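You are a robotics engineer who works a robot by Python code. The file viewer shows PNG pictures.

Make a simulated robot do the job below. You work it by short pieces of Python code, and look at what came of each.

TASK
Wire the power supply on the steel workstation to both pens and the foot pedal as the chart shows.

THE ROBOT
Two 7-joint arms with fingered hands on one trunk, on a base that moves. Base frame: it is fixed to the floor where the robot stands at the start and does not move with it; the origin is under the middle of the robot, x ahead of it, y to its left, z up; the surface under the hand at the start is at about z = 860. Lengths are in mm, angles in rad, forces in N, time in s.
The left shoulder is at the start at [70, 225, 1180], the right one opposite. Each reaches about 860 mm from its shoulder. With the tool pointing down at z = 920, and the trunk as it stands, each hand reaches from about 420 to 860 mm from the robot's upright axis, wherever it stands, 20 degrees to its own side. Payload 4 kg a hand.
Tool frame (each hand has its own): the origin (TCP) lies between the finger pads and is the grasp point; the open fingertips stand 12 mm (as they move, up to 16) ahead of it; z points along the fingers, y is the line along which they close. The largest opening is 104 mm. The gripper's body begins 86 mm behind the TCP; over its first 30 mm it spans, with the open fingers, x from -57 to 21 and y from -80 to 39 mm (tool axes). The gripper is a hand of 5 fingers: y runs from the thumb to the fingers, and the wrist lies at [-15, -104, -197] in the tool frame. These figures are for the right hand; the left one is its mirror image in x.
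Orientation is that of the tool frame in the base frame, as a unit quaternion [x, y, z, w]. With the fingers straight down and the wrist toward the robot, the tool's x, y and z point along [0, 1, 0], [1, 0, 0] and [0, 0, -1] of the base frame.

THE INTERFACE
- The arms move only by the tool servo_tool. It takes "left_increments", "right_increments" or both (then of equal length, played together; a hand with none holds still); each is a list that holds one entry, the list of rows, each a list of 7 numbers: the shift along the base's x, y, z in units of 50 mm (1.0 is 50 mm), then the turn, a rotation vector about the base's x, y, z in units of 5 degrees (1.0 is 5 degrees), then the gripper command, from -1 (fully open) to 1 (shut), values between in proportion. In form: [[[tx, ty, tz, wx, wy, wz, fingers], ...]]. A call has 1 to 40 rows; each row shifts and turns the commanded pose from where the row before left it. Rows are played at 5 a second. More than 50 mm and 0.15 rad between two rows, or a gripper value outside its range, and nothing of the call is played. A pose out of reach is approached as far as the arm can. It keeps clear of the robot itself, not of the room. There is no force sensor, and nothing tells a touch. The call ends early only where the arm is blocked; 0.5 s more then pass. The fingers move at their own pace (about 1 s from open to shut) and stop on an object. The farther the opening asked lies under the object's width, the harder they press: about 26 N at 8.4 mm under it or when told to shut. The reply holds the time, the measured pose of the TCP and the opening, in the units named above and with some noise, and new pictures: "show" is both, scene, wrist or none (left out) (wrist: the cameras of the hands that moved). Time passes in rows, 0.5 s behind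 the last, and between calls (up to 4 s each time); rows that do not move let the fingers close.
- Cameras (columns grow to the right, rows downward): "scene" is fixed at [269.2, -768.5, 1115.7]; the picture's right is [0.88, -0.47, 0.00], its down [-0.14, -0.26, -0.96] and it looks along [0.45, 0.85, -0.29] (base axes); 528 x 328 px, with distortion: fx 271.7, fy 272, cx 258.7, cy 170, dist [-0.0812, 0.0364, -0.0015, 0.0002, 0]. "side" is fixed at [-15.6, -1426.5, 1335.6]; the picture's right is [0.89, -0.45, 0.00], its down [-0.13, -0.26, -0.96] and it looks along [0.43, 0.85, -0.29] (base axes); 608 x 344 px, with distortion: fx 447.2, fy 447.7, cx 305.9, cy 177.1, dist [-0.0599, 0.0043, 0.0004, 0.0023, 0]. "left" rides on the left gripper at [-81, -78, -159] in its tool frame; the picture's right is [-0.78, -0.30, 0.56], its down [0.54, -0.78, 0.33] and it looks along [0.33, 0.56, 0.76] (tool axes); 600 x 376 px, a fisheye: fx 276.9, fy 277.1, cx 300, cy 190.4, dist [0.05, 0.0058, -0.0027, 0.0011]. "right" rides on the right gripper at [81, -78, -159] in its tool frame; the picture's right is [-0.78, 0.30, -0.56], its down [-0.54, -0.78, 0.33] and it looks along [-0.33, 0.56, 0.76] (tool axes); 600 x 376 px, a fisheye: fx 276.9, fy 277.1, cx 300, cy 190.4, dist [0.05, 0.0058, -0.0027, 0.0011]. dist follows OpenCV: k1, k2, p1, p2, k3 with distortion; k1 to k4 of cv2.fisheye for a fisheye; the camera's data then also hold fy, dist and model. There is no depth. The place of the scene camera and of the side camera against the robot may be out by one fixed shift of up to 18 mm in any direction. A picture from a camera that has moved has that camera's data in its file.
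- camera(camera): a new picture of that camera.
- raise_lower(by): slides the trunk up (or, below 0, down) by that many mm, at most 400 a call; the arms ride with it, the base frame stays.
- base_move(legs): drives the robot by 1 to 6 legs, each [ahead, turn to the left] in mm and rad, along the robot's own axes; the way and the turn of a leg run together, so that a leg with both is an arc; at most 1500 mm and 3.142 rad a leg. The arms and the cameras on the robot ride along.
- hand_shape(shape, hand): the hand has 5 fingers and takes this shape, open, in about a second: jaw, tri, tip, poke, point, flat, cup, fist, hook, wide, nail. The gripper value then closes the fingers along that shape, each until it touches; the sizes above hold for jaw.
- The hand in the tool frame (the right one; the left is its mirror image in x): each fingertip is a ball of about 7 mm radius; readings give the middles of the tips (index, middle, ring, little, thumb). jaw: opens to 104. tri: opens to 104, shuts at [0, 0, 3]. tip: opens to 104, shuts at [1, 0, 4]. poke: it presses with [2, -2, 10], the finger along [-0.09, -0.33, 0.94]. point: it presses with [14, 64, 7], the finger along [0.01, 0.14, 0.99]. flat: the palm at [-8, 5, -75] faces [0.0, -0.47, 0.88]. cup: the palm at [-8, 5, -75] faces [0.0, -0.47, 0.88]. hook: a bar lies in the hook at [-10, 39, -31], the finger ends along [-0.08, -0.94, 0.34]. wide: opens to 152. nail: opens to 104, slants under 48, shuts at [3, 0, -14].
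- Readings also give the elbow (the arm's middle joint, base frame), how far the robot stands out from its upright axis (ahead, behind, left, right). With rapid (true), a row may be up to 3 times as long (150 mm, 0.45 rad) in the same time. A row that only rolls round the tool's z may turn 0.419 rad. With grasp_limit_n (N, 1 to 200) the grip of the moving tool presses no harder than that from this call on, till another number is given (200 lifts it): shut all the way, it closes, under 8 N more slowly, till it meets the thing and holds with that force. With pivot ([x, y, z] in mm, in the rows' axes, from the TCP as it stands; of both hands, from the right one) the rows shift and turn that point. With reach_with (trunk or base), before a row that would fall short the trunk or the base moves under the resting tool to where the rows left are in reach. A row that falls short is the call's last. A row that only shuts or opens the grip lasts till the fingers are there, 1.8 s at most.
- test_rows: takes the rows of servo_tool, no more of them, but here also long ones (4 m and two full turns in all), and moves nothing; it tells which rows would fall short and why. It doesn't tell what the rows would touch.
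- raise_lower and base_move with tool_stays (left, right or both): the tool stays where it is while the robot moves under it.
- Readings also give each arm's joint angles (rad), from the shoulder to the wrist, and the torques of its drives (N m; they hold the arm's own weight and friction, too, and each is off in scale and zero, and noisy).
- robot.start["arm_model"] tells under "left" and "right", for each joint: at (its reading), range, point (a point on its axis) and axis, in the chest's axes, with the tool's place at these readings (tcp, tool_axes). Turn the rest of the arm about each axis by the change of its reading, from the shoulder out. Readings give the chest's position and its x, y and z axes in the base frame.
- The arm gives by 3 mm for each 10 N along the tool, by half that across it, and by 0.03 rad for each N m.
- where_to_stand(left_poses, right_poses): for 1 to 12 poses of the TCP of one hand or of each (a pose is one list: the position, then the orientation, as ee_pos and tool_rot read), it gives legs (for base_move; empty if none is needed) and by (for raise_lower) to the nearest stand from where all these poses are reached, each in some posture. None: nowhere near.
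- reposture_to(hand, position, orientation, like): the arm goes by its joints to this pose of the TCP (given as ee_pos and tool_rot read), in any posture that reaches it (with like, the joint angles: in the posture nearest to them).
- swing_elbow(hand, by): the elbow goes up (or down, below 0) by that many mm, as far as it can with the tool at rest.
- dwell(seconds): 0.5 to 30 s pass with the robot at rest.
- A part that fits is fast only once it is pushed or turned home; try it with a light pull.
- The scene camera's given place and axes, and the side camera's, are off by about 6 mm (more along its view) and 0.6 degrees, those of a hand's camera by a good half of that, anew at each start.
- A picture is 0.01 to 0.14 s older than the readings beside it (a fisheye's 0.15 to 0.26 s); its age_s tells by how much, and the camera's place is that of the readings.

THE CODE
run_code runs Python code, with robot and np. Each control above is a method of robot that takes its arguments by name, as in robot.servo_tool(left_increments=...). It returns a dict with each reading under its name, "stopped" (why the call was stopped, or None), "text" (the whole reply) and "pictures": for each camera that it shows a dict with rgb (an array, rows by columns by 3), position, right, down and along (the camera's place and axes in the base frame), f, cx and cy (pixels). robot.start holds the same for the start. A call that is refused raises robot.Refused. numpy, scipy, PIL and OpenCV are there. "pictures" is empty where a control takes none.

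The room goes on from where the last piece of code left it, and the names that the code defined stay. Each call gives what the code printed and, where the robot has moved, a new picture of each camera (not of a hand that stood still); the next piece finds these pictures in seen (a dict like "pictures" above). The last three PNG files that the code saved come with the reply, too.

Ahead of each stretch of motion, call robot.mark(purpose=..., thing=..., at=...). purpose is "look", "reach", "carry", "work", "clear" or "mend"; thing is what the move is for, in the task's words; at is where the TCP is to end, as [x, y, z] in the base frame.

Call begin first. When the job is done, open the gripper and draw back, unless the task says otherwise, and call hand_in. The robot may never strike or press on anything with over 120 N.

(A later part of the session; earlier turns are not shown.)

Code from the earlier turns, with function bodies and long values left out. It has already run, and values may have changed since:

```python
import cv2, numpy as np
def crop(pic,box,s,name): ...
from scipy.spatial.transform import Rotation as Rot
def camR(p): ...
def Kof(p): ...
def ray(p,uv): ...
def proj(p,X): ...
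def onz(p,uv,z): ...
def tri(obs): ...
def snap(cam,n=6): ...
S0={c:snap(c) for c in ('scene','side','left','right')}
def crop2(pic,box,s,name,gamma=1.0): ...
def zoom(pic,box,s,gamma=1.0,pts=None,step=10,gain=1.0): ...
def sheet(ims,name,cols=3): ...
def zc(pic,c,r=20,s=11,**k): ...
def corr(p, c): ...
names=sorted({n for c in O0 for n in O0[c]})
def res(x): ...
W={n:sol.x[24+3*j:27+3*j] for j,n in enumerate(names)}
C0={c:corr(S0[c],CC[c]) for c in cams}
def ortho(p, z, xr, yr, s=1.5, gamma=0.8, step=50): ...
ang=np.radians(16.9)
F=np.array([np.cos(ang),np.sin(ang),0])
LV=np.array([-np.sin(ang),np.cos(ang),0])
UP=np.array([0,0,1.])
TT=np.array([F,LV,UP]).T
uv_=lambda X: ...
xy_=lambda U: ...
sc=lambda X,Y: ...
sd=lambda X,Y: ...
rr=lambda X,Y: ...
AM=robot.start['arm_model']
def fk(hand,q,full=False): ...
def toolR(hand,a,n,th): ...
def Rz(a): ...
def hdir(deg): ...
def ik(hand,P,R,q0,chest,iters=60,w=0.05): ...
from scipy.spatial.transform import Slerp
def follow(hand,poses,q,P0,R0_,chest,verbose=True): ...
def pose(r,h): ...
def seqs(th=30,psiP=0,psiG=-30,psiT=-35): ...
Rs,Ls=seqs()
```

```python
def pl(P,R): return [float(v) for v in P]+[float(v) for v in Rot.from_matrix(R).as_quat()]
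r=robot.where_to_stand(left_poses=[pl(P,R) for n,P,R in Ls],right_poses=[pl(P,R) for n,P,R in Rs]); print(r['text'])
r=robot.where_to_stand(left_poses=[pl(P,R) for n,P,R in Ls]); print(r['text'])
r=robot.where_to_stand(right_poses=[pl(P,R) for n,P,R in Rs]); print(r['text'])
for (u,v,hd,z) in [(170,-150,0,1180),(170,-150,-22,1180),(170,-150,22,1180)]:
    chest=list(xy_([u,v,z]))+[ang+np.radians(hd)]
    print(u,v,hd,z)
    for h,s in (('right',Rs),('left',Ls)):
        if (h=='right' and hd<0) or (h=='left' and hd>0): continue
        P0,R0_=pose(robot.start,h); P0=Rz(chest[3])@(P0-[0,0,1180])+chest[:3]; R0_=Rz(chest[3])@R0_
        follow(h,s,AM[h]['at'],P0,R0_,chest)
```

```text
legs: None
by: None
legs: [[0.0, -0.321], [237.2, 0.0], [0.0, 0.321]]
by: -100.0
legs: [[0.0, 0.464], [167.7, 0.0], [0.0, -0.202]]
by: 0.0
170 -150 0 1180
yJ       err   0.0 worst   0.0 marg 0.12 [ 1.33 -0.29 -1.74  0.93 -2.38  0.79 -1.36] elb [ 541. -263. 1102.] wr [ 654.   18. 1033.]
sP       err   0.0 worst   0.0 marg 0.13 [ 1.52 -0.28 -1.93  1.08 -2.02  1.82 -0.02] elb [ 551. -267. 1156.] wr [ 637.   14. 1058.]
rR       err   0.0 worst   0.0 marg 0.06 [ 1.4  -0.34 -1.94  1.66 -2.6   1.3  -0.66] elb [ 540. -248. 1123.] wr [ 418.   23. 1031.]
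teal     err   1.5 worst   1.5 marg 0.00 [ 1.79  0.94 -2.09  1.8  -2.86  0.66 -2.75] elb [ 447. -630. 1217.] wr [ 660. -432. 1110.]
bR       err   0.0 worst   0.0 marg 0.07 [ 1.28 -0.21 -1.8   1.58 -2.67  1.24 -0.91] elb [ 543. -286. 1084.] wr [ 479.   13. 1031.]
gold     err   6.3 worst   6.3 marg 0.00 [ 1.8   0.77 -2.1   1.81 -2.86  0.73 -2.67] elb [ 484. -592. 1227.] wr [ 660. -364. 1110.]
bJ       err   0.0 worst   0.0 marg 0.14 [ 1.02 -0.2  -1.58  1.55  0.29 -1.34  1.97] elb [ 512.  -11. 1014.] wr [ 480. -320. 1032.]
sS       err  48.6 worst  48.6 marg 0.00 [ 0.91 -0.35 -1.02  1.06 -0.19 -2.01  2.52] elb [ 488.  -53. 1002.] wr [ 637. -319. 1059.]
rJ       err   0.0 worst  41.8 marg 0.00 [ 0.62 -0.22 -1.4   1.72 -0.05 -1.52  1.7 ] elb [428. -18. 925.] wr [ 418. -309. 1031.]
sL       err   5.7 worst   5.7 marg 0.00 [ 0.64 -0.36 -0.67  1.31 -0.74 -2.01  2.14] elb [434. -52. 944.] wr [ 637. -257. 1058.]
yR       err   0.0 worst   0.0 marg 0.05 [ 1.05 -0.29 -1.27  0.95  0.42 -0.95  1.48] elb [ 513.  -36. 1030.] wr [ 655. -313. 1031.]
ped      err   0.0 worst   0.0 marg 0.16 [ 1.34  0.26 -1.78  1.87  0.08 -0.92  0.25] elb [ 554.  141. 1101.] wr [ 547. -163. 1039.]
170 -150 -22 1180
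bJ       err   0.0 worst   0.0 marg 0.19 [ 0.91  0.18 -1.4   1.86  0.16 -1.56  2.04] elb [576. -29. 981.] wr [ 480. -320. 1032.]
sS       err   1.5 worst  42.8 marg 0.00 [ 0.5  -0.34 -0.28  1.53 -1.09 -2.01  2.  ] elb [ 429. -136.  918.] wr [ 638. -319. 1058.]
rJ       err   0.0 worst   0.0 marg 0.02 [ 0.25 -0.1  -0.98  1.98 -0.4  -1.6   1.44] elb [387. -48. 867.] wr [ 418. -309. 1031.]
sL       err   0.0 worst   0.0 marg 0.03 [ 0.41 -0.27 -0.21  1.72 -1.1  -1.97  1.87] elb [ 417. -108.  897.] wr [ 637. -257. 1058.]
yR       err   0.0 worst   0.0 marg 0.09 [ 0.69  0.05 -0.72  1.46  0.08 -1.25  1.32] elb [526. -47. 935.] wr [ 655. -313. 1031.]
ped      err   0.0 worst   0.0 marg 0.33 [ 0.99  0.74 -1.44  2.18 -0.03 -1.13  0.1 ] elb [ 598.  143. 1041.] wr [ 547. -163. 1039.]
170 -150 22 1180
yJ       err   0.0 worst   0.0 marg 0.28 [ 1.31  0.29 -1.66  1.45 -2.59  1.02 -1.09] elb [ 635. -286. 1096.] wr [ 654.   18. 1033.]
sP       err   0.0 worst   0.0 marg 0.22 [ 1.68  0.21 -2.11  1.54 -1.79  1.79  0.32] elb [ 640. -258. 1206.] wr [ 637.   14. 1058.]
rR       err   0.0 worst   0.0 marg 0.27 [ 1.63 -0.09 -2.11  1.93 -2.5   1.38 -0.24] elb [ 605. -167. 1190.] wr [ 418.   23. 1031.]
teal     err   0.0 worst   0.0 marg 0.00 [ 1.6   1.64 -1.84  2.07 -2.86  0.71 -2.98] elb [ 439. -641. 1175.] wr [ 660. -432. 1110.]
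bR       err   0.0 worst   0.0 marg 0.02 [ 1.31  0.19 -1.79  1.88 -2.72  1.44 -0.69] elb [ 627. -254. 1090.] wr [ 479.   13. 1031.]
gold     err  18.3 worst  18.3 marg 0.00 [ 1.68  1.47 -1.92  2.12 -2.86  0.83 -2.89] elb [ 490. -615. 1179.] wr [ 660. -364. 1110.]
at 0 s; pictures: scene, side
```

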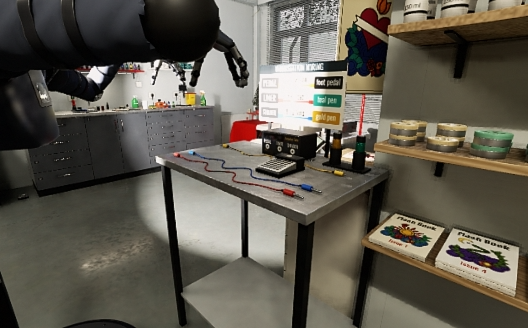

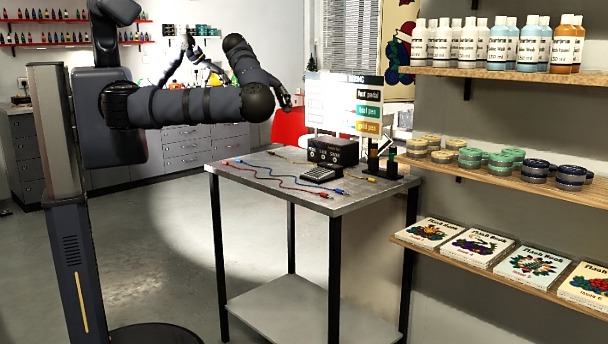

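```python
def rotm(a,t):
    a=a/np.linalg.norm(a); K=np.array([[0,-a[2],a[1]],[a[2],0,-a[0]],[-a[1],a[0],0]]); return np.eye(3)+np.sin(t)*K+(1-np.cos(t))*K@K
def sub2(a1,a2,p,q):
    # rot(a1,t1) rot(a2,t2) p = q
    d=a1@a2; al=(d*(a2@p)-a1@q)/(d*d-1); be=(d*(a1@q)-a2@p)/(d*d-1); c=np.cross(a1,a2)
    g2=(p@p-al*al-be*be-2*al*be*d)/(c@c)
    if g2<0: return []
    def s1(a,u,v): u=u-a*(a@u); v=v-a*(a@v); return np.arctan2(a@np.cross(u,v),u@v)
    out=[]
    for g in (np.sqrt(g2),-np.sqrt(g2)):
        z=al*a1+be*a2+g*c; out.append((s1(a1,z,q),s1(a2,p,z)))
    return out
def s1(a,u,v): u=u-a*(a@u); v=v-a*(a@v); return np.arctan2(a@np.cross(u,v),u@v)
def eul(ax,R):
    out=[]
    for t1,t2 in sub2(ax[0],ax[1],ax[2],R@ax[2]):
        R3=(rotm(ax[0],t1)@rotm(ax[1],t2)).T@R; u=np.cross(ax[2],ax[1]); out.append((t1,t2,s1(ax[2],u,R3@u)))
    return out
wrap=lambda a:(a+np.pi)%(2*np.pi)-np.pi
def allik(hand,P,R,chest,n=48):
    m=AM[hand]; ax=np.array(m['axis']);ax/=np.linalg.norm(ax,axis=1)[:,None]; pt=np.array(m['point']); at=np.array(m['at']); lo,hi=np.array(m['range']).T
    Pc=Rz(-chest[3])@(P-np.array(chest[:3])); Rc=Rz(-chest[3])@R; Rt=np.array(m['tool_axes']).T
    G=Rc@Rt.T; w=Pc+G@(pt[5]-np.array(m['tcp'])); s=pt[1]; D=np.linalg.norm(w-s)
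    q4=np.linspace(lo[3],hi[3],120); u=pt[5]-pt[3]; a=ax[3]; t=q4-at[3]
    ws=pt[3]+np.outer(np.cos(t),u-a*(a@u))+np.outer(np.sin(t),np.cross(a,u))+a*(a@u); ds=np.linalg.norm(ws-s,axis=1)
    k=np.argmax(ds)
    if D>ds[k] or D<ds[-1]: return []
    q4=np.interp(-D,-ds[k:],q4[k:]); R4=rotm(a,q4-at[3]); w0=pt[3]+R4@u-s
    Ra=Rot.align_vectors([w-s],[w0])[0].as_matrix(); out=[]
    for ph in np.linspace(0,2*np.pi,n,endpoint=False):
        Rs_=rotm(w-s,ph)@Ra
        for d in eul(ax[:3],Rs_):
            qa=at[:3]+d; qa=(qa-(lo[:3]+hi[:3])/2+np.pi)%(2*np.pi)-np.pi+(lo[:3]+hi[:3])/2
            if np.any(qa<lo[:3]) or np.any(qa>hi[:3]): continue
            for e in eul(ax[4:],(Rs_@R4).T@G):
                q=np.r_[qa,q4,wrap(at[4:]+e)]; mg=np.min(np.minimum(q-lo,hi-q))
                if mg>0: out.append((mg,q,Rz(chest[3])@(s+Rs_@(pt[3]-s))+chest[:3]))
    return out
def report(hand,seq,chest,mmin=0.12):
    for nm,P,R in seq:
        o=allik(hand,P,R,chest); s=f'{hand[0]} {nm:5s}'
        for sg in (-1,1):
            oo=[x for x in o if np.sign(x[1][5])==sg and x[2][2]>960]
            if oo:
                b=max(oo,key=lambda x:x[0]); zs=[x[2][2] for x in oo if x[0]>mmin]
                s+=f' | {sg:+d} m{b[0]:.2f} '+np.array2string(b[1],precision=1)+(f' z{min(zs):.0f}-{max(zs):.0f}' if zs else '')
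        print(s)
def rolln(deg): return -UP*np.cos(np.radians(deg))-LV*np.sin(np.radians(deg))   # + : hand leans left
def seqs(th=30,rl=20,rr_=-10,psiP=0,psiG=-20,psiT=-30):
  Rs=[('yJ',W['yJ'],toolR('right',LV,-UP,th)),('sP',W['sP']-45*F,toolR('right',F,rolln(rr_),th)),
    ('bR',W['bR'],toolR('right',LV,-UP,th)),('gold',W['gold']+25*UP,toolR('right',-UP,hdir(psiG),th)),
    ('rR',W['rR'],toolR('right',LV,-UP,th)),('teal',W['teal']+25*UP,toolR('right',-UP,hdir(psiT),th))]
  Ls=[('bJ',W['bJ'],toolR('left',-LV,-UP,th)),('sS',W['sS']-45*F,toolR('left',F,rolln(rl),th)),
    ('rJ',W['rJ'],toolR('left',-LV,-UP,th)),('sL',W['sL']-45*F,toolR('left',F,rolln(rl),th)),
    ('yR',W['yR'],toolR('left',-LV,-UP,th)),('ped',W['ped']+25*UP,toolR('left',-UP,hdir(psiP),th))]
  return Rs,Ls
Rs,Ls=seqs()
for (u,v,hd,z) in [(165,-150,0,1180),(165,-150,0,1100),(165,-150,0,1250),(150,-220,-10,1200),(150,-80,10,1200)]:
    chest=np.array(list(xy_([u,v,z]))+[ang+np.radians(hd)]); print(u,v,hd,z)
    report('right',Rs,chest); report('left',Ls,chest)
```

```text
165 -150 0 1180
r yJ    | -1 m0.12 [ 1.2 -0.3 -1.6  0.9  0.7 -0.8  1.7] | +1 m0.12 [ 1.2 -0.3 -1.6  0.9 -2.5  0.8 -1.5]
r sP    | -1 m0.03 [ 1.2 -0.1 -1.4  1.2  0.6 -2.   3. ] | +1 m0.25 [ 1.5 -0.2 -1.8  1.2 -2.1  1.8  0. ] z1106-1225
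r bR    | -1 m0.22 [ 1.  -0.2 -1.6  1.6  0.3 -1.3  1.9] z965-1136 | +1 m0.19 [ 1.3 -0.2 -1.8  1.6 -2.7  1.2 -0.9] z1057-1136
r gold  | -1 m0.74 [ 1.   0.8 -1.   1.8  0.6 -0.7 -0.5] z965-1267 | +1 m0.33 [ 0.8  0.7 -0.7  1.8 -2.5  0.8  2.4] z965-1122
r rR    | -1 m0.16 [ 0.9 -0.2 -1.6  1.7  0.2 -1.5  2. ] z961-1058 | +1 m0.11 [ 1.3 -0.3 -1.8  1.7 -2.7  1.4 -0.8]
r teal  | -1 m0.74 [ 0.9  0.9 -0.9  1.8  0.5 -0.8 -0.5] z963-1264 | +1 m0.27 [ 0.8  0.9 -0.7  1.8 -2.6  0.8  2.5] z963-1089
l bJ    | -1 m0.20 [ 1.1 -0.2 -1.6  1.5  0.3 -1.3  2. ] z979-1125 | +1 m0.17 [ 1.2 -0.2 -1.8  1.5 -2.7  1.2 -1. ] z1073-1125
l sS    | -1 m0.07 [ 1.9 -0.2 -2.3  1.3  1.6 -1.2 -2.9] | +1 m0.34 [ 1.5 -0.1 -1.8  1.3 -2.   1.6  0.1] z1067-1258
l rJ    | -1 m0.20 [ 0.9 -0.2 -1.6  1.7  0.2 -1.5  2. ] z976-1109 | +1 m0.15 [ 1.3 -0.2 -1.8  1.7 -2.7  1.4 -0.8] z1081-1109
l sL    | -1 m0.12 [ 1.9 -0.1 -2.4  1.5  1.6 -1.1 -2.9] | +1 m0.49 [ 1.6  0.1 -2.   1.5 -1.9  1.5  0.2] z1068-1282
l yR    | -1 m0.13 [ 1.2 -0.3 -1.6  0.9  0.7 -0.8  1.7] z1047-1108 | +1 m0.13 [ 1.2 -0.3 -1.6  0.9 -2.5  0.8 -1.5] z1047-1108
l ped   | -1 m0.66 [ 1.   0.3 -1.4  1.9  0.1 -0.9 -0.2] z981-1279
165 -150 0 1100
r yJ    | -1 m0.15 [ 1.4 -0.3 -1.6  1.   0.8 -0.9  1.7] z1015-1103 | +1 m0.15 [ 1.4 -0.3 -1.6  1.  -2.3  0.9 -1.5] z1015-1103
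r sP    | +1 m0.25 [ 1.7 -0.2 -1.9  1.3 -1.8  1.7  0. ] z1123-1202
r bR    | -1 m0.20 [ 1.3 -0.2 -1.6  1.7  0.5 -1.4  2. ] z982-1149 | +1 m0.20 [ 1.3 -0.2 -1.6  1.7 -2.6  1.4 -1.1] z982-1149
r gold  | -1 m0.72 [ 1.2  0.8 -1.   1.8  0.8 -0.9 -0.6] z965-1229 | +1 m0.47 [ 1.2  0.8 -1.   1.8 -2.4  0.9  2.5] z965-1229
r rR    | -1 m0.12 [ 1.2 -0.3 -1.6  1.7  0.4 -1.6  2.1] z984-1013 | +1 m0.12 [ 1.2 -0.3 -1.6  1.7 -2.7  1.6 -1. ] z984-1013
r teal  | -1 m0.72 [ 1.1  0.9 -0.9  1.8  0.7 -0.9 -0.6] z961-1250 | +1 m0.43 [ 1.1  0.9 -0.9  1.8 -2.4  0.9  2.6] z961-1224
l bJ    | -1 m0.18 [ 1.3 -0.2 -1.6  1.6  0.6 -1.4  2.1] z973-1138 | +1 m0.18 [ 1.3 -0.2 -1.6  1.6 -2.6  1.4 -1. ] z973-1138
l sS    | +1 m0.34 [ 1.7 -0.1 -1.8  1.4 -1.8  1.6  0.1] z1077-1245
l rJ    | -1 m0.16 [ 1.2 -0.2 -1.6  1.8  0.4 -1.6  2.1] z982-1102 | +1 m0.16 [ 1.3 -0.2 -1.6  1.8 -2.6  1.5 -1. ] z982-1102
l sL    | -1 m0.02 [ 2.   0.  -2.2  1.6  1.6 -1.3 -3. ] | +1 m0.49 [ 1.9  0.1 -2.   1.6 -1.7  1.5  0.1] z1083-1269
l yR    | -1 m0.16 [ 1.4 -0.2 -1.5  1.   0.8 -1.   1.7] z992-1115 | +1 m0.16 [ 1.4 -0.2 -1.5  1.  -2.4  1.  -1.5] z992-1115
l ped   | -1 m0.58 [ 1.1  0.3 -1.3  1.9  0.3 -1.1 -0.2] z970-1281 | +1 m0.03 [ 1.6  0.3 -1.8  1.9 -2.8  0.9 -2.9]
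165 -150 0 1250
r yJ    | -1 m0.05 [ 1.1 -0.4 -1.6  0.7  0.6 -0.7  1.6] | +1 m0.05 [ 1.1 -0.4 -1.6  0.7 -2.6  0.7 -1.5]
r sP    | -1 m0.13 [ 1.  -0.2 -1.3  1.1  0.3 -1.9  2.9] z1080-1080 | +1 m0.23 [ 1.3 -0.2 -1.7  1.1 -2.3  1.7 -0. ] z1096-1221
r bR    | -1 m0.23 [ 0.8 -0.2 -1.6  1.4  0.1 -1.2  1.9] z968-1147 | +1 m0.13 [ 1.3 -0.3 -2.   1.4 -2.7  1.1 -0.8] z1147-1147
r gold  | -1 m0.81 [ 0.9  0.8 -1.   1.7  0.4 -0.6 -0.5] z960-1293 | +1 m0.25 [ 0.5  0.5 -0.5  1.7 -2.6  0.8  2.1] z960-1103
r rR    | -1 m0.19 [ 0.7 -0.2 -1.6  1.5  0.  -1.3  1.9] z969-1099 | +1 m0.06 [ 1.2 -0.3 -2.   1.5 -2.8  1.2 -0.7]
r teal  | -1 m0.82 [ 0.8  0.9 -0.9  1.7  0.4 -0.6 -0.4] z961-1292 | +1 m0.18 [ 0.5  0.6 -0.4  1.7 -2.7  0.8  2.2] z964-1077
l bJ    | -1 m0.21 [ 0.8 -0.2 -1.5  1.4  0.1 -1.2  1.9] z976-1137 | +1 m0.13 [ 1.2 -0.3 -2.   1.4 -2.7  1.1 -0.8] z1137-1137
l sS    | -1 m0.17 [ 0.8 -0.2 -1.   1.2  0.1 -1.8  2.8] z1016-1051 | +1 m0.34 [ 1.2 -0.1 -1.7  1.2 -2.3  1.6  0. ] z1084-1276
l rJ    | -1 m0.23 [ 0.7 -0.2 -1.6  1.6 -0.  -1.3  1.9] z962-1116 | +1 m0.09 [ 1.2 -0.3 -2.   1.6 -2.8  1.2 -0.6]
l sL    | -1 m0.18 [ 0.5 -0.2 -0.7  1.4 -0.4 -1.8  2.4] z981-1301 | +1 m0.49 [ 1.4  0.1 -1.9  1.4 -2.1  1.5  0.2] z981-1301
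l yR    | -1 m0.07 [ 1.1 -0.3 -1.6  0.7  0.5 -0.7  1.6] | +1 m0.07 [ 1.1 -0.3 -1.6  0.7 -2.6  0.7 -1.5]
l ped   | -1 m0.67 [ 1.   0.3 -1.6  1.7 -0.1 -0.8  0. ] z967-1269
150 -220 -10 1200
r yJ   
r sP   
r bR   
r gold  | -1 m0.84 [ 1.4  0.4 -1.5  1.5  0.5 -0.6 -0.2] z962-1299 | +1 m0.20 [ 1.1  0.4 -1.1  1.5 -2.7  0.7  2.6] z984-1109
r rR   
r teal  | -1 m0.96 [ 1.3  0.6 -1.5  1.5  0.4 -0.7 -0.1] z967-1283 | +1 m0.12 [ 1.1  0.5 -1.2  1.5 -2.7  0.8  2.8] z1082-1082
l bJ    | -1 m0.60 [ 1.   0.2 -1.6  1.9  0.3 -1.4  2.1] z979-1227 | +1 m0.25 [ 1.8 -0.1 -2.3  1.9 -2.6  1.  -0.2] z1145-1272
l sS    | -1 m0.21 [ 1.9  0.2 -2.3  1.6  1.4 -1.2 -2.8] z1208-1299 | +1 m0.52 [ 1.6  0.3 -2.   1.6 -2.   1.5  0.3] z1072-1299
l rJ    | -1 m0.51 [ 1.1  0.2 -1.8  2.   0.3 -1.5  2.3] z976-1206 | +1 m0.24 [ 1.7 -0.1 -2.3  2.  -2.6  1.2 -0.2] z1149-1279
l sL    | -1 m0.18 [ 1.8  0.4 -2.3  1.8  1.2 -1.3 -2.8] z1244-1292 | +1 m0.52 [ 1.7  0.5 -2.1  1.8 -2.   1.4  0.2] z1072-1292
l yR    | -1 m0.60 [ 1.2  0.2 -1.5  1.3  0.5 -0.9  1.8] z967-1240 | +1 m0.43 [ 1.6  0.1 -2.1  1.3 -2.4  0.7 -0.9] z1033-1240
l ped   | -1 m0.45 [ 0.7  0.6 -1.1  2.1  0.1 -0.9 -0.4] z984-1247
150 -80 10 1200
r yJ    | -1 m0.58 [ 1.2  0.2 -1.6  1.3  0.6 -0.9  1.8] z963-1233 | +1 m0.43 [ 1.5  0.1 -2.1  1.3 -2.4  0.7 -0.9] z1025-1233
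r sP    | -1 m0.15 [ 1.9  0.  -2.4  1.6  1.5 -1.3 -2.8] z1263-1282 | +1 m0.43 [ 1.7  0.2 -2.1  1.6 -1.9  1.6  0.2] z1142-1282
r bR    | -1 m0.62 [ 1.1  0.2 -1.6  1.9  0.3 -1.4  2.1] z962-1234 | +1 m0.24 [ 1.7 -0.  -2.3  1.9 -2.6  1.1 -0.3] z1154-1278
r gold  | -1 m0.72 [ 0.5  1.1 -0.5  1.8  0.8 -0.6 -0.8] z965-1355 | +1 m0.54 [ 0.4  0.9 -0.2  1.8 -2.3  0.8  2.1] z970-1355
r rR    | -1 m0.51 [ 1.1  0.1 -1.7  2.   0.2 -1.5  2.2] z983-1212 | +1 m0.24 [ 1.6 -0.1 -2.2  2.  -2.6  1.2 -0.3] z1155-1261
r teal  | -1 m0.76 [ 0.3  1.1 -0.3  1.7  0.7 -0.6 -0.8] z971-1362 | +1 m0.48 [ 0.3  0.9 -0.   1.7 -2.4  0.8  2.1] z972-1362
l bJ   
l sS   
l rJ   
l sL    | -1 m0.06 [ 1.2 -0.3 -1.5  1.   0.7 -1.7  2.9] | +1 m0.06 [ 1.3 -0.3 -1.6  1.  -2.3  1.6 -0.2]
l yR   
l ped   | -1 m0.26 [ 1.1 -0.1 -1.6  1.4  0.1 -0.8 -0.1] z962-1195
at 0 s; pictures: none, as the robot has not moved
```

```python
Rs,Ls=seqs(rl=25,rr_=-15)
for (u,v,hd,z) in [(160,-150,-15,1200),(160,-150,-15,1300),(120,-150,-20,1280),(130,-220,-10,1280),(130,-280,0,1280)]:
    chest=np.array(list(xy_([u,v,z]))+[ang+np.radians(hd)]); print(u,v,hd,z)
    report('left',Ls,chest)
for (u,v,hd,z) in [(160,-150,15,1200),(160,-150,15,1300),(120,-150,20,1280)]:
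    chest=np.array(list(xy_([u,v,z]))+[ang+np.radians(hd)]); print(u,v,hd,z)
    report('right',Rs,chest)
```

```text
160 -150 -15 1200
l bJ    | -1 m0.48 [ 1.   0.1 -1.6  1.7  0.2 -1.4  2.1] z960-1239 | +1 m0.30 [ 1.6 -0.1 -2.1  1.7 -2.6  1.2 -0.4] z1110-1260
l sS    | -1 m0.30 [ 1.8  0.2 -2.2  1.6  1.4 -1.3 -2.7] z1156-1301 | +1 m0.56 [ 1.6  0.3 -2.   1.6 -1.9  1.4  0.4] z1074-1301
l rJ    | -1 m0.44 [ 1.   0.  -1.7  1.8  0.2 -1.6  2.3] z977-1198 | +1 m0.26 [ 1.5 -0.1 -2.1  1.8 -2.6  1.4 -0.4] z1113-1224
l sL    | -1 m0.28 [ 1.8  0.4 -2.2  1.8  1.2 -1.3 -2.7] z1163-1296 | +1 m0.51 [ 1.7  0.5 -2.1  1.8 -2.   1.4  0.4] z1075-1296
l yR    | -1 m0.51 [ 1.2  0.1 -1.6  1.2  0.6 -0.9  1.9] z964-1228 | +1 m0.43 [ 1.5  0.  -2.1  1.2 -2.4  0.7 -0.9] z1053-1228
l ped   | -1 m0.49 [ 0.7  0.5 -1.2  2.  -0.  -1.  -0.2] z984-1269
160 -150 -15 1300
l bJ    | -1 m0.46 [ 0.8  0.1 -1.5  1.5  0.  -1.2  2.1] z988-1238 | +1 m0.17 [ 1.4 -0.2 -2.3  1.5 -2.7  1.  -0.3] z988-1257
l sS    | -1 m0.31 [ 1.6  0.2 -2.3  1.5  1.2 -1.2 -2.7] z1008-1300 | +1 m0.58 [ 1.3  0.3 -1.9  1.5 -2.2  1.4  0.3] z1008-1300
l rJ    | -1 m0.46 [ 0.7  0.1 -1.5  1.6 -0.1 -1.3  2.1] z979-1216 | +1 m0.23 [ 0.1 -0.2 -0.9  1.6  2.6  1.1 -1.7] z979-1238
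l sL    | -1 m0.34 [ 1.5  0.4 -2.2  1.6  1.  -1.2 -2.7] z993-1316 | +1 m0.61 [ 1.3  0.5 -1.9  1.6 -2.2  1.4  0.4] z993-1316
l yR    | -1 m0.43 [ 1.   0.  -1.6  1.   0.4 -0.7  1.9] z1042-1236 | +1 m0.32 [ 1.3 -0.1 -2.2  1.  -2.5  0.6 -0.8] z1150-1236
l ped   | -1 m0.70 [ 0.3  0.4 -0.9  1.8 -0.2 -0.7 -0.5] z971-1254 | +1 m0.03 [ 1.1  0.5 -1.9  1.8  2.8  0.9 -2.6]
120 -150 -20 1280
l bJ    | -1 m0.58 [ 1.   0.2 -1.6  1.5  0.2 -1.2  2.2] z970-1248 | +1 m0.20 [ 1.5 -0.1 -2.3  1.5 -2.7  1.  -0.3] z1206-1267
l sS    | -1 m0.28 [ 1.6  0.3 -2.3  1.5  1.2 -1.2 -2.7] z997-1299 | +1 m0.60 [ 1.4  0.4 -1.9  1.5 -2.2  1.4  0.3] z997-1299
l rJ    | -1 m0.57 [ 0.8  0.2 -1.6  1.7  0.  -1.4  2.2] z962-1207 | +1 m0.20 [ 1.5 -0.1 -2.4  1.7 -2.7  1.1 -0.1] z963-1251
l sL    | -1 m0.29 [ 0.4 -0.1 -0.1  1.6 -0.5 -1.7  2.2] z981-1294 | +1 m0.63 [ 1.4  0.6 -1.9  1.6 -2.2  1.4  0.3] z981-1294
l yR    | -1 m0.54 [ 1.1  0.1 -1.6  1.   0.5 -0.7  1.9] z1029-1236 | +1 m0.37 [ 1.3  0.1 -2.1  1.  -2.5  0.6 -0.9] z1118-1236
l ped   | -1 m0.69 [ 0.4  0.5 -0.8  1.8 -0.1 -0.7 -0.5] z964-1261
130 -220 -10 1280
l bJ    | -1 m0.59 [ 0.9  0.2 -1.6  1.6  0.1 -1.2  2. ] z962-1231 | +1 m0.12 [ 1.6 -0.2 -2.4  1.6 -2.7  0.9 -0.1]
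l sS    | -1 m0.29 [ 0.5 -0.1 -0.4  1.5 -0.4 -1.7  2.3] z994-1300 | +1 m0.64 [ 1.4  0.4 -1.9  1.5 -2.2  1.4  0.2] z994-1300
l rJ    | -1 m0.61 [ 0.7  0.2 -1.6  1.8 -0.  -1.3  2. ] z962-1207 | +1 m0.14 [-0.1 -0.3 -0.7  1.8  2.7  1.1 -2.2] z964-964
l sL    | -1 m0.30 [ 0.4 -0.  -0.3  1.6 -0.3 -1.7  2.2] z981-1293 | +1 m0.63 [ 1.4  0.5 -1.9  1.6 -2.2  1.3  0.2] z981-1293
l yR    | -1 m0.51 [ 1.1  0.1 -1.6  1.1  0.5 -0.7  1.8] z1020-1241 | +1 m0.35 [ 1.4 -0.  -2.2  1.1 -2.5  0.5 -0.8] z1099-1241
l ped   | -1 m0.68 [ 0.4  0.4 -0.8  1.8  0.1 -0.7 -0.7] z963-1260 | +1 m0.09 [ 1.6  0.4 -2.4  1.8  2.8  0.9 -2.1]
130 -280 0 1280
l bJ    | -1 m0.59 [ 0.9  0.2 -1.6  1.7  0.1 -1.1  1.9] z960-1253 | +1 m0.03 [ 1.6 -0.2 -2.5  1.7 -2.8  0.9 -0.2]
l sS    | -1 m0.34 [ 0.7  0.2 -0.9  1.4  0.2 -1.7  2.6] z1001-1096 | +1 m0.65 [ 1.4  0.3 -1.9  1.4 -2.2  1.3  0.1] z1001-1293
l rJ    | -1 m0.63 [ 0.7  0.2 -1.6  1.9  0.  -1.2  1.9] z961-1231 | +1 m0.01 [-0.3 -0.4 -0.5  1.9  2.8  1.  -2.6]
l sL    | -1 m0.36 [ 0.5  0.  -0.4  1.5 -0.2 -1.6  2.2] z991-1097 | +1 m0.62 [ 1.4  0.4 -1.9  1.5 -2.2  1.3  0. ] z994-1304
l yR    | -1 m0.43 [ 1.1  0.  -1.6  1.   0.6 -0.6  1.6] z1027-1234 | +1 m0.39 [ 1.3 -0.  -2.   1.  -2.5  0.5 -1.2] z1070-1234
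l ped   | -1 m0.74 [ 0.4  0.4 -0.8  1.8  0.4 -0.6 -1. ] z960-1258 | +1 m0.21 [ 0.1 -0.2 -0.2  1.8 -2.6  0.9  1.2] z960-1258
160 -150 15 1200
r yJ    | -1 m0.50 [ 1.2  0.1 -1.6  1.2  0.5 -0.9  1.9] z964-1223 | +1 m0.43 [ 1.5  0.  -2.   1.2 -2.4  0.8 -0.9] z1048-1223
r sP    | -1 m0.23 [ 1.8  0.1 -2.3  1.5  1.5 -1.4 -2.8] z1171-1284 | +1 m0.47 [ 1.7  0.2 -2.1  1.5 -1.9  1.5  0.3] z1119-1284
r bR    | -1 m0.49 [ 1.1  0.1 -1.6  1.7  0.3 -1.4  2.2] z966-1226 | +1 m0.31 [ 1.6 -0.1 -2.1  1.7 -2.6  1.1 -0.4] z1120-1268
r gold  | -1 m0.56 [ 0.4  1.1 -0.5  2.   0.5 -0.7 -0.5] z962-1353 | +1 m0.32 [ 0.3  0.8 -0.1  2.  -2.5  0.9  2.2] z962-1353
r rR    | -1 m0.41 [ 1.   0.  -1.6  1.8  0.2 -1.6  2.2] z964-1204 | +1 m0.24 [ 1.5 -0.2 -2.1  1.8 -2.6  1.3 -0.4] z1121-1229
r teal  | -1 m0.58 [ 0.2  1.1 -0.2  1.9  0.5 -0.7 -0.5] z961-1367 | +1 m0.28 [ 0.2  0.8  0.1  1.9 -2.6  0.9  2.2] z961-1367
160 -150 15 1300
r yJ    | -1 m0.41 [ 1.   0.  -1.6  1.   0.4 -0.8  1.9] z1045-1231 | +1 m0.32 [ 1.3 -0.1 -2.1  1.  -2.5  0.6 -0.8] z1145-1231
r sP    | -1 m0.25 [ 1.6  0.  -2.3  1.4  1.3 -1.3 -2.7] z1017-1299 | +1 m0.47 [ 1.4  0.1 -2.1  1.4 -2.   1.5  0.3] z1017-1299
r bR    | -1 m0.48 [ 0.8  0.1 -1.6  1.5  0.  -1.2  2.1] z986-1231 | +1 m0.18 [ 1.5 -0.2 -2.4  1.5 -2.7  1.  -0.2] z987-1251
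r gold  | -1 m0.70 [ 0.3  1.  -0.6  1.8  0.2 -0.5 -0.4] z984-1333 | +1 m0.29 [ 0.1  0.4  0.2  1.8 -2.6  0.9  1.7] z984-1086
r rR    | -1 m0.41 [ 0.7  0.  -1.6  1.6 -0.1 -1.3  2.2] z982-1208 | +1 m0.20 [ 0.1 -0.2 -1.   1.6  2.7  1.2 -1.7] z982-1230
r teal  | -1 m0.72 [ 0.1  1.1 -0.3  1.8  0.2 -0.5 -0.3] z986-1332 | +1 m0.24 [ 0.1  0.4  0.3  1.8 -2.6  0.8  1.7] z986-1065
120 -150 20 1280
r yJ    | -1 m0.52 [ 1.1  0.1 -1.6  1.   0.5 -0.7  1.9] z1032-1227 | +1 m0.39 [ 1.4  0.1 -2.1  1.  -2.5  0.6 -0.9] z1123-1227
r sP    | -1 m0.23 [ 0.5 -0.2 -0.3  1.4 -0.6 -1.8  2.3] z1004-1294 | +1 m0.49 [ 1.5  0.3 -2.1  1.4 -2.   1.5  0.3] z1004-1294
r bR    | -1 m0.60 [ 0.9  0.2 -1.5  1.6  0.1 -1.2  2.1] z968-1233 | +1 m0.20 [ 1.5 -0.1 -2.4  1.6 -2.7  1.  -0.2] z970-1253
r gold  | -1 m0.76 [ 0.3  1.1 -0.4  1.8  0.4 -0.5 -0.5] z975-1329 | +1 m0.34 [ 0.2  0.6  0.1  1.8 -2.5  0.8  1.9] z975-1123
r rR    | -1 m0.53 [ 0.8  0.1 -1.5  1.6  0.  -1.3  2.1] z962-1211 | +1 m0.19 [ 1.5 -0.1 -2.3  1.6 -2.7  1.2 -0.2] z962-1255
r teal  | -1 m0.78 [ 0.1  1.1 -0.2  1.7  0.4 -0.5 -0.4] z977-1392 | +1 m0.28 [ 0.1  0.5  0.3  1.7 -2.6  0.8  1.8] z977-1392
at 0 s; pictures: none, as the robot has not moved
```

```python
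robot.mark(purpose='reach',thing='blue cord jack plug',at=[float(v) for v in W['bJ']])
r=robot.hand_shape(shape='tip',hand='left'); print(r['text'])
r=robot.camera(camera='left'); print(r.keys())
zoom(r['pictures']['left'],(0,0,600,376),2.2,step=50).save('a.png')
Rs,Ls=seqs(rl=20,rr_=-10)
for (u,v,hd,z) in [(165,-80,-35,1180),(150,-100,-30,1180)]:
    chest=np.array(list(xy_([u,v,z]))+[ang+np.radians(hd)]); print(u,v,hd,z)
    report('left',Ls,chest)
for (u,v,hd,z) in [(165,-80,8,1180),(150,-100,12,1180)]:
    chest=np.array(list(xy_([u,v,z]))+[ang+np.radians(hd)]); print(u,v,hd,z)
    report('right',Rs,chest)
```

```text
clock: 0.9
left_ee_pos: [467.9, 390.8, 1136.0]
left_tool_rot: [0.707, 0.708, 0.0, 0.0]
left_grip_width: 103.1
left_shape: tip
left_fingertips: [[-1.3, 58.5, 3.1], [8.5, -4.4, -42.1], [25.5, -7.1, -52.3], [37.0, -7.9, -55.0], [-0.6, -58.9, 1.9]]
left_joint angles: [0.881, 1.171, -0.161, 2.007, 1.25, -1.812, 0.478]
left_joint torques: [9.76, 7.41, 4.68, 0.36, -0.37, 0.64, -0.07]
left_elbow: [182.3, 528.0, 1110.8]
right_ee_pos: [497.5, -109.6, 1125.7]
right_tool_rot: [0.707, 0.707, 0.0, 0.001]
right_grip_width: 103.5
right_shape: jaw
right_fingertips: [[6.1, 58.1, 3.3], [-10.7, 59.3, 3.2], [-28.7, 58.5, -0.9], [-42.6, 56.5, -19.3], [-0.2, -58.8, 1.8]]
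right_joint angles: [1.581, 0.62, -1.094, 2.049, -2.0, 1.854, -1.899]
right_joint torques: [15.41, -0.79, 6.48, -1.22, -0.79, -0.38, 0.17]
right_elbow: [349.1, -399.6, 1192.7]
trunk travel left (down, up): [-675.0, 265.0]
robot x, y, heading: [-0.1, -2.9, -0.003]
stands out: [573.0, 270.0, 605.0, 477.0]
chest position: [-0.4, -1.3, 1179.5]
chest axes: [[1.0, 0.0, -0.0001], [0.0, 1.0, -0.0001], [0.0001, 0.0001, 1.0]]
dict_keys(['stopped', 'text', 'taken', 'pictures'])
165 -80 -35 1180
l bJ    | -1 m0.51 [ 1.3  0.3 -1.7  1.8  0.4 -1.5  2.5] z976-1198 | +1 m0.40 [ 1.7  0.1 -2.1  1.8 -2.5  1.3 -0.3] z1085-1268
l sS    | -1 m0.40 [ 1.7  0.5 -2.1  1.8  1.3 -1.6 -2.6] z1125-1286 | +1 m0.42 [ 1.7  0.5 -2.1  1.8 -1.8  1.6  0.5] z1125-1286
l rJ    | -1 m0.38 [ 1.3  0.2 -1.8  1.9  0.5 -1.6  2.6] z975-1148 | +1 m0.40 [ 1.7 -0.  -2.2  1.9 -2.4  1.4 -0.2] z1088-1293
l sL    | -1 m0.42 [ 1.8  0.7 -2.1  1.9  1.2 -1.6 -2.6] z1129-1278 | +1 m0.42 [ 1.8  0.7 -2.1  1.9 -1.9  1.6  0.6] z1129-1278
l yR    | -1 m0.83 [ 1.2  0.4 -1.5  1.4  0.5 -1.1  2.1] z967-1233 | +1 m0.41 [ 1.6  0.4 -2.1  1.4 -2.4  0.9 -0.7] z1051-1233
l ped   | -1 m0.33 [ 0.6  0.7 -1.   2.2 -0.1 -1.2 -0.1] z977-1225
150 -100 -30 1180
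l bJ    | -1 m0.57 [ 1.3  0.2 -1.7  1.8  0.4 -1.4  2.4] z977-1222 | +1 m0.38 [ 1.7  0.1 -2.1  1.8 -2.5  1.2 -0.4] z1084-1266
l sS    | -1 m0.34 [ 1.8  0.4 -2.2  1.7  1.4 -1.5 -2.7] z1122-1280 | +1 m0.44 [ 1.7  0.5 -2.   1.7 -1.9  1.6  0.5] z1122-1280
l rJ    | -1 m0.43 [ 1.3  0.1 -1.8  1.9  0.4 -1.6  2.6] z975-1177 | +1 m0.39 [ 1.7 -0.  -2.2  1.9 -2.5  1.3 -0.2] z1088-1275
l sL    | -1 m0.33 [ 1.7  0.6 -2.1  1.9  1.2 -1.5 -2.7] z1127-1272 | +1 m0.46 [ 1.7  0.6 -2.1  1.9 -1.9  1.5  0.5] z1127-1272
l yR    | -1 m0.76 [ 1.3  0.4 -1.6  1.4  0.6 -1.   2.1] z972-1225 | +1 m0.44 [ 1.6  0.3 -2.   1.4 -2.4  0.9 -0.8] z1050-1225
l ped   | -1 m0.39 [ 0.7  0.7 -1.   2.1 -0.  -1.2 -0.2] z977-1250
165 -80 8 1180
r yJ    | -1 m0.56 [ 1.3  0.2 -1.6  1.4  0.6 -0.9  1.9] z961-1232 | +1 m0.46 [ 1.6  0.1 -2.1  1.4 -2.4  0.7 -0.9] z1014-1232
r sP    | -1 m0.16 [ 1.9  0.  -2.4  1.6  1.5 -1.3 -2.8] z1239-1280 | +1 m0.42 [ 1.7  0.2 -2.1  1.6 -1.9  1.6  0.2] z1136-1280
r bR    | -1 m0.57 [ 1.   0.2 -1.5  1.9  0.3 -1.4  2. ] z976-1233 | +1 m0.29 [ 1.8 -0.1 -2.2  1.9 -2.6  1.1 -0.3] z1090-1278
r gold  | -1 m0.67 [ 0.6  1.1 -0.5  1.8  0.8 -0.7 -0.8] z975-1334 | +1 m0.54 [ 0.5  1.  -0.4  1.8 -2.3  0.7  2.2] z975-1334
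r rR    | -1 m0.46 [ 1.1  0.1 -1.7  2.   0.3 -1.5  2.3] z974-1183 | +1 m0.26 [ 1.6 -0.1 -2.1  2.  -2.6  1.3 -0.4] z1123-1237
r teal  | -1 m0.71 [ 0.4  1.1 -0.3  1.8  0.8 -0.7 -0.8] z976-1345 | +1 m0.49 [ 0.4  1.  -0.2  1.8 -2.4  0.8  2.3] z976-1345
150 -100 12 1180
r yJ    | -1 m0.58 [ 1.3  0.2 -1.6  1.3  0.6 -0.9  1.8] z964-1227 | +1 m0.48 [ 1.6  0.1 -2.1  1.3 -2.4  0.7 -0.9] z1016-1227
r sP    | -1 m0.15 [ 1.9  0.  -2.4  1.6  1.5 -1.3 -2.9] z1236-1276 | +1 m0.41 [ 1.7  0.2 -2.1  1.6 -1.9  1.6  0.2] z1135-1276
r bR    | -1 m0.59 [ 1.1  0.2 -1.6  1.9  0.3 -1.4  2.1] z977-1231 | +1 m0.32 [ 1.8 -0.1 -2.2  1.9 -2.5  1.1 -0.3] z1089-1275
r gold  | -1 m0.66 [ 0.5  1.1 -0.4  1.9  0.8 -0.7 -0.8] z971-1352 | +1 m0.50 [ 0.4  0.9 -0.2  1.9 -2.4  0.8  2.2] z974-1352
r rR    | -1 m0.48 [ 1.2  0.1 -1.8  2.   0.3 -1.5  2.4] z975-1209 | +1 m0.28 [ 1.6 -0.1 -2.1  2.  -2.6  1.3 -0.4] z1091-1259
r teal  | -1 m0.70 [ 0.3  1.1 -0.2  1.8  0.7 -0.7 -0.7] z974-1360 | +1 m0.45 [ 0.3  1.  -0.1  1.8 -2.4  0.8  2.3] z974-1360
at 1 s; pictures: scene, side, a.png
```

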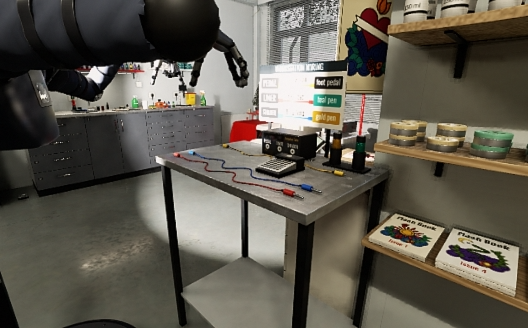

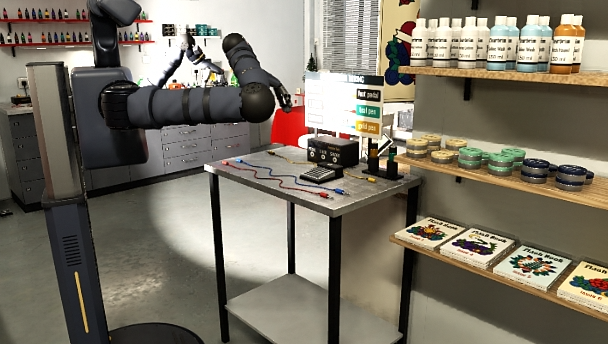

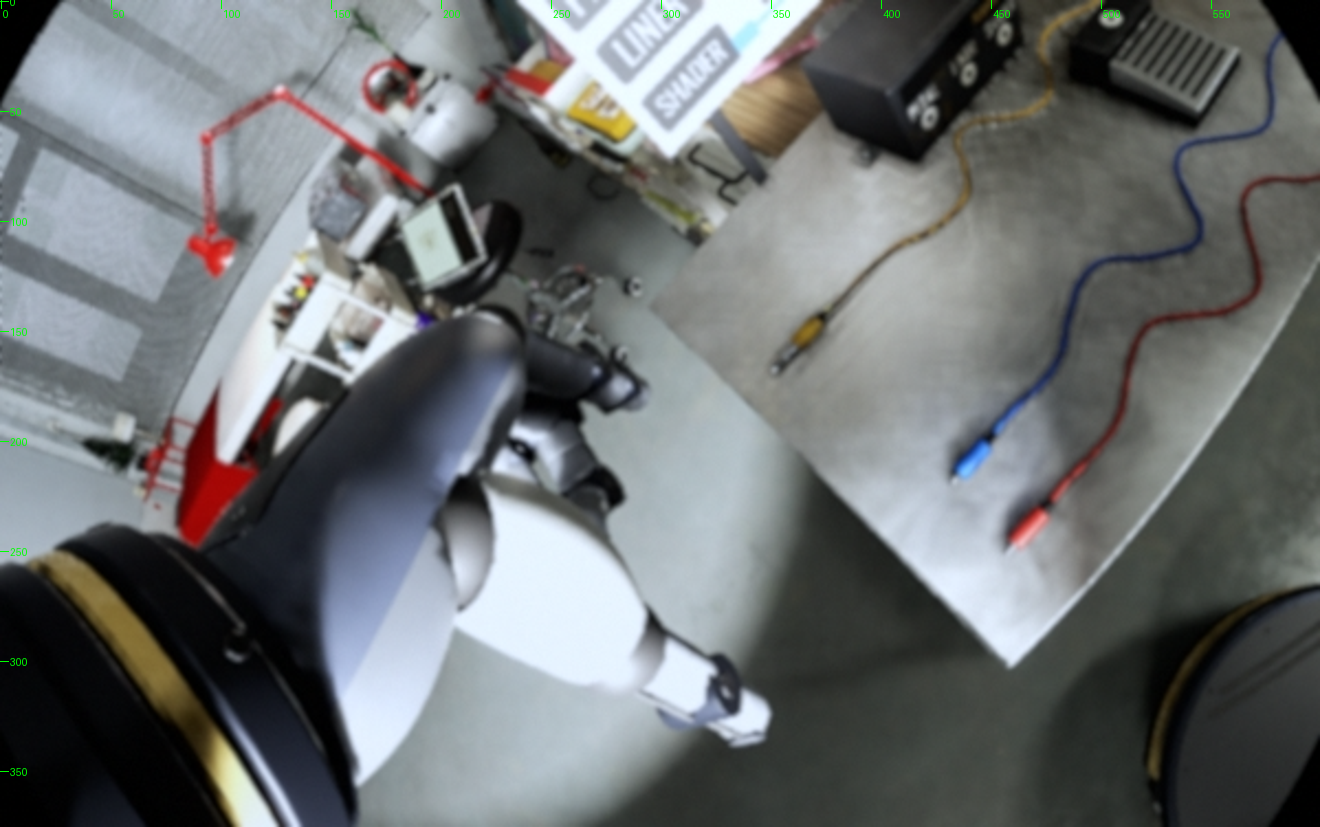

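```python
import pickle
ps=[robot.camera(camera='left')['pictures']['left'] for i in range(3)]
for p in ps: print(p['position'],p['right'])
# base disc: radius/height from its rim in both hand cameras
rim={'right':[(15,337),(40,324),(70,318),(100,324),(125,340),(142,365)],'left':[(522,335),(530,305),(548,283),(575,270),(597,266)]}
for h in (150,200,250,300):
    print(h,[np.round([np.hypot(*onz(C0[c],p,h)[:2]) for p in rim[c]]) for c in rim])
ST={'r':robot.start}
GR={'left':-1.0,'right':-1.0}
def gcmd(w): return float(np.clip(1-w/52.,-1,1))
def keep(r):
    if 'left_ee_pos' in r: ST['r']=r
    if r.get('stopped'): print('STOPPED',r['stopped'])
    return r
def cur(h): return pose(ST['r'],h)
def chestnow():
    r=ST['r']; ax=np.array(r['chest axes']); return np.r_[r['chest position'],np.arctan2(ax[0][1],ax[0][0])]
def plan(h,wps,start=None,g0=None,step=40,astep=0.125,n=None,ease=True):
    """wps: list of (P,R,grip or None); one flowing path through them"""
    P0,R0_=start if start is not None else cur(h); g0=GR[h] if g0 is None else g0
    Ps=[P0];Rm=[R0_];Gs=[g0];s=[0]
    for w in wps:
        P,R,g=w[:3]; st=w[3] if len(w)>3 else step
        R=Rm[-1] if R is None else R; g=Gs[-1] if g is None else g
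        d=max(np.linalg.norm(P-Ps[-1])/st,Rot.from_matrix(R@Rm[-1].T).magnitude()/astep,1e-3)
        Ps.append(np.array(P,float));Rm.append(R);Gs.append(g);s.append(s[-1]+d)
    s=np.array(s); tot=s[-1]
    N=n or int(np.ceil(tot+(1.5 if ease and tot>2 else 0)))
    wt=np.ones(N)
    if ease and N>3: wt[0]=0.55;wt[-1]=0.35;wt[-2]=0.75
    t=np.r_[0,np.cumsum(wt)]/wt.sum()*tot; t[-1]=tot
    PP=np.array([np.interp(t,s,np.array(Ps)[:,k]) for k in range(3)]).T; RR=Slerp(s,Rot.from_matrix(Rm))(t); GG=np.interp(t,s,Gs)
    rows=[[*((PP[k+1]-PP[k])/50),*((RR[k+1]*RR[k].inv()).as_rotvec()/np.radians(5)),GG[k+1]] for k in range(N)]
    return [[float(v) for v in r] for r in rows]
def status(h):
    r=ST['r'];P,R=cur(h)
    print(h,'uv',uv_(P),'w',r[h+'_grip_width'],'q',np.array(r[h+'_joint angles']),'elb',uv_(r[h+'_elbow']).round(),'chest z',r['chest position'][2],'t',r['clock'])
def go(h,wps,test=False,kw={},**k):
    rows=plan(h,wps,**k)
    if test: print(len(rows),robot.test_rows(**{h+'_increments':[rows]})['text']); return
    r=keep(robot.servo_tool(**{h+'_increments':[rows]},**kw)); GR[h]=rows[-1][6]; status(h)
    P,R=cur(h); Rt=[w[1] for w in wps if w[1] is not None]
    print('  miss',uv_(P-wps[-1][0]),np.degrees(uv_(Rot.from_matrix(R@Rt[-1].T).as_rotvec())) if Rt else '')
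    return r
TH=35
chL=np.array(list(xy_([165,-80,1180]))+[ang+np.radians(-35)]); print(chL)
def tochest(P,R,ch): return Rz(-ch[3])@(P-ch[:3])+[0,0,1180],Rz(-ch[3])@R
Rg=toolR('left',-LV,-UP,TH); Ph=W['bJ']+[0,0,140]+30*LV
Pc,Rc=tochest(Ph,Rg,chL); print(Pc)
ch0=np.array([0,0,1180,0.])
o=[x for x in allik('left',Pc,Rc,ch0,120) if x[1][5]>0]; b=max(o,key=lambda x:x[0]); print(b)
q0=np.array(AM['left']['at'])
for t in np.linspace(0,1,11):
    p,r_,pts,axs=fk('left',q0+(b[1]-q0)*t,True); print(round(t,1),p+[0,0,1180],pts[5]+[0,0,1180],p+r_@[-81,-78,-159]+[0,0,1180])
```

```text
[ 390.7  309.  1293.8] [-0.3  -0.78 -0.56]
[ 390.7  309.  1293.8] [-0.3  -0.78 -0.56]
[ 390.7  309.  1293.8] [-0.3  -0.78 -0.56]
150 [array([271., 257., 262., 271., 278., 277.]), array([272., 283., 281., 268., 267.])]
200 [array([263., 257., 267., 277., 283., 279.]), array([281., 293., 288., 270., 263.])]
250 [array([257., 257., 272., 284., 289., 282.]), array([290., 302., 296., 274., 261.])]
300 [array([252., 259., 277., 291., 295., 285.]), array([300., 311., 303., 278., 260.])]
[ 181.13  -28.58 1180.     -0.32]
[ 527.49  -22.7  1008.56]
(np.float64(0.451840287763976), array([ 1.66,  0.38, -1.72,  2.06, -2.41,  1.53, -0.56]), array([ 383.12,  327.4 , 1205.3 ]))
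0.0 [ 468.9  390.8 1135.9] [ 364.4  405.7 1333.2] [ 391.    309.73 1294.92]
0.1 [ 562.92  381.59 1173.43] [ 389.47  371.85 1314.46] [ 427.59  281.83 1271.71]
0.2 [ 625.08  349.38 1241.16] [ 409.43  331.94 1298.24] [ 457.49  250.48 1248.83]
0.3 [ 644.33  279.34 1317.89] [ 423.32  287.66 1283.9 ] [ 482.36  217.75 1229.02]
0.4 [ 618.07  172.97 1372.08] [ 430.61  240.96 1270.57] [ 502.45  184.19 1215.77]
0.5 [ 557.06   50.79 1374.5 ] [ 431.28  193.9  1257.17] [ 516.    148.31 1211.01]
0.6 [ 486.1   -54.88 1313.77] [ 425.86  148.55 1242.67] [ 520.02  108.17 1212.83]
0.7 [ 436.38 -114.99 1206.09] [ 415.38  106.87 1226.19] [ 512.52   64.01 1215.53]
0.8 [ 430.69 -118.66 1091.54] [ 401.35   70.65 1207.15] [ 494.91   19.63 1212.7 ]
0.9 [ 469.41  -78.6  1016.19] [ 385.56   41.36 1185.43] [ 472.05  -19.02 1201.58]
1.0 [ 527.56  -22.7  1008.44] [ 369.97   20.1  1161.42] [ 449.41  -47.08 1185.15]
at 1 s; pictures: none, as the robot has not moved
```

```python
VIEWS=[]
def view(cam,tag,n=6):
    p=snap(cam,n); p['cam']=cam; p['tag']=tag
    if cam in('left','right'): p['tcp'],p['R']=cur(cam); p['tips']=np.array(ST['r'][cam+'_fingertips'])
    VIEWS.append(p); return p
for c in ('left','right'):
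    p=S0[c]; p['cam']=c;p['tag']='start';p['tcp'],p['R']=pose(robot.start,c)
ST['r']=r if 'left_ee_pos' in r else robot.start
Rpark=toolR('right',Rz(np.radians(-8))@[0,1,0],-UP,TH)
robot.mark(purpose='clear',thing='room for the left hand at the blue cord',at=[540,-335,1070])
go('right',[(np.array([540,-335,1070.]),Rpark,None)])
vR1=view('right','park0')
```

```text
right uv [ 419.21 -479.16 1069.2 ] w 103.5 q [ 1.07  1.42 -0.89  1.86 -1.49  0.91 -2.41] elb [ -34. -566. 1162.] chest z 1182.0 t 3.0
  miss [-0.08 -1.65 -0.8 ] [ 0.02 -0.15  0.05]
at 3 s; pictures: scene, right, side
```

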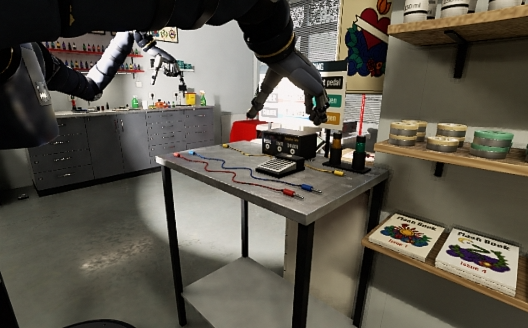

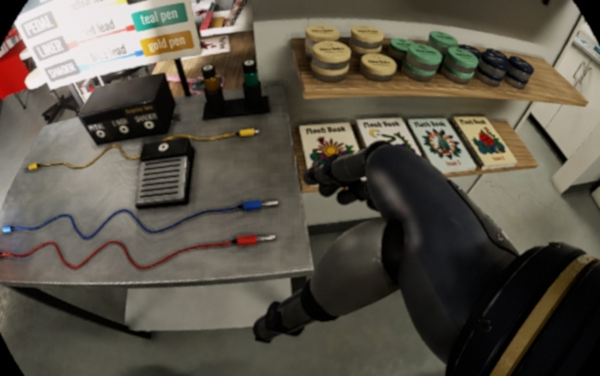

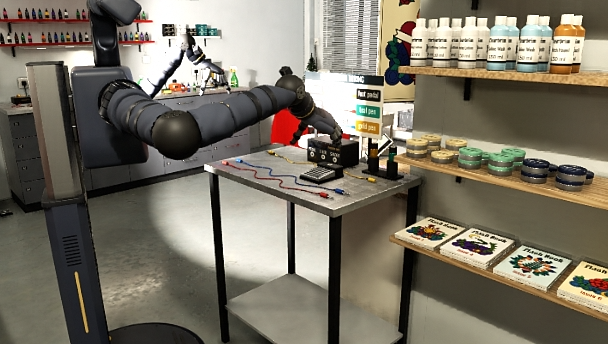

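```python
zoom(vR1,(0,0,290,170),4.6,1.6,step=20).save('a.png')
robot.mark(purpose='reach',thing='blue cord jack plug',at=[float(v) for v in Pc])
try:
    r=keep(robot.reposture_to(hand='left',position=[float(v) for v in Pc],orientation=[float(v) for v in Rot.from_matrix(Rc).as_quat()],like=[float(v) for v in b[1]]))
    print(r['text']); status('left')
    vL1=view('left','hover0')
except robot.Refused as e: print('refused',e)
```

```text
clock: 8.8
left_ee_pos: [528.1, -22.5, 1008.9]
left_tool_rot: [0.439, 0.847, -0.139, 0.266]
left_grip_width: 104.0
left_shape: tip
left_fingertips: [[-1.1, 58.2, 1.6], [8.6, -3.9, -46.9], [25.1, -8.2, -55.0], [37.0, -7.5, -61.0], [0.6, -60.2, 1.5]]
left_joint angles: [1.646, 0.375, -1.71, 2.059, -2.416, 1.536, -0.565]
left_joint torques: [15.15, 0.66, 6.24, 0.1, -0.92, 0.19, -0.14]
left_elbow: [386.5, 328.8, 1201.0]
right_ee_pos: [540.0, -336.0, 1069.2]
right_tool_rot: [0.718, 0.627, 0.227, -0.197]
right_grip_width: 103.5
right_shape: jaw
right_fingertips: [[6.1, 58.1, 3.3], [-10.7, 59.3, 3.2], [-28.7, 58.5, -0.9], [-42.6, 56.5, -19.3], [-0.2, -58.8, 1.8]]
right_joint angles: [1.073, 1.422, -0.894, 1.861, -1.491, 0.913, -2.407]
right_joint torques: [10.99, 5.67, 8.18, 0.13, -0.06, -0.96, 0.2]
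right_elbow: [132.4, -547.4, 1162.9]
trunk travel left (down, up): [-675.0, 265.0]
robot x, y, heading: [-0.1, -2.9, -0.003]
stands out: [613.0, 270.0, 389.0, 616.0]
chest position: [-1.0, -0.2, 1182.1]
chest axes: [[1.0, 0.0, 0.0], [0.0, 1.0, 0.0002], [0.0, -0.0002, 1.0]]
left uv [ 498.75 -175.05 1008.9 ] w 104.0 q [ 1.65  0.38 -1.71  2.06 -2.42  1.54 -0.56] elb [ 465.  202. 1201.] chest z 1182.1 t 8.8
at 9 s; pictures: scene, left, side, a.png
```

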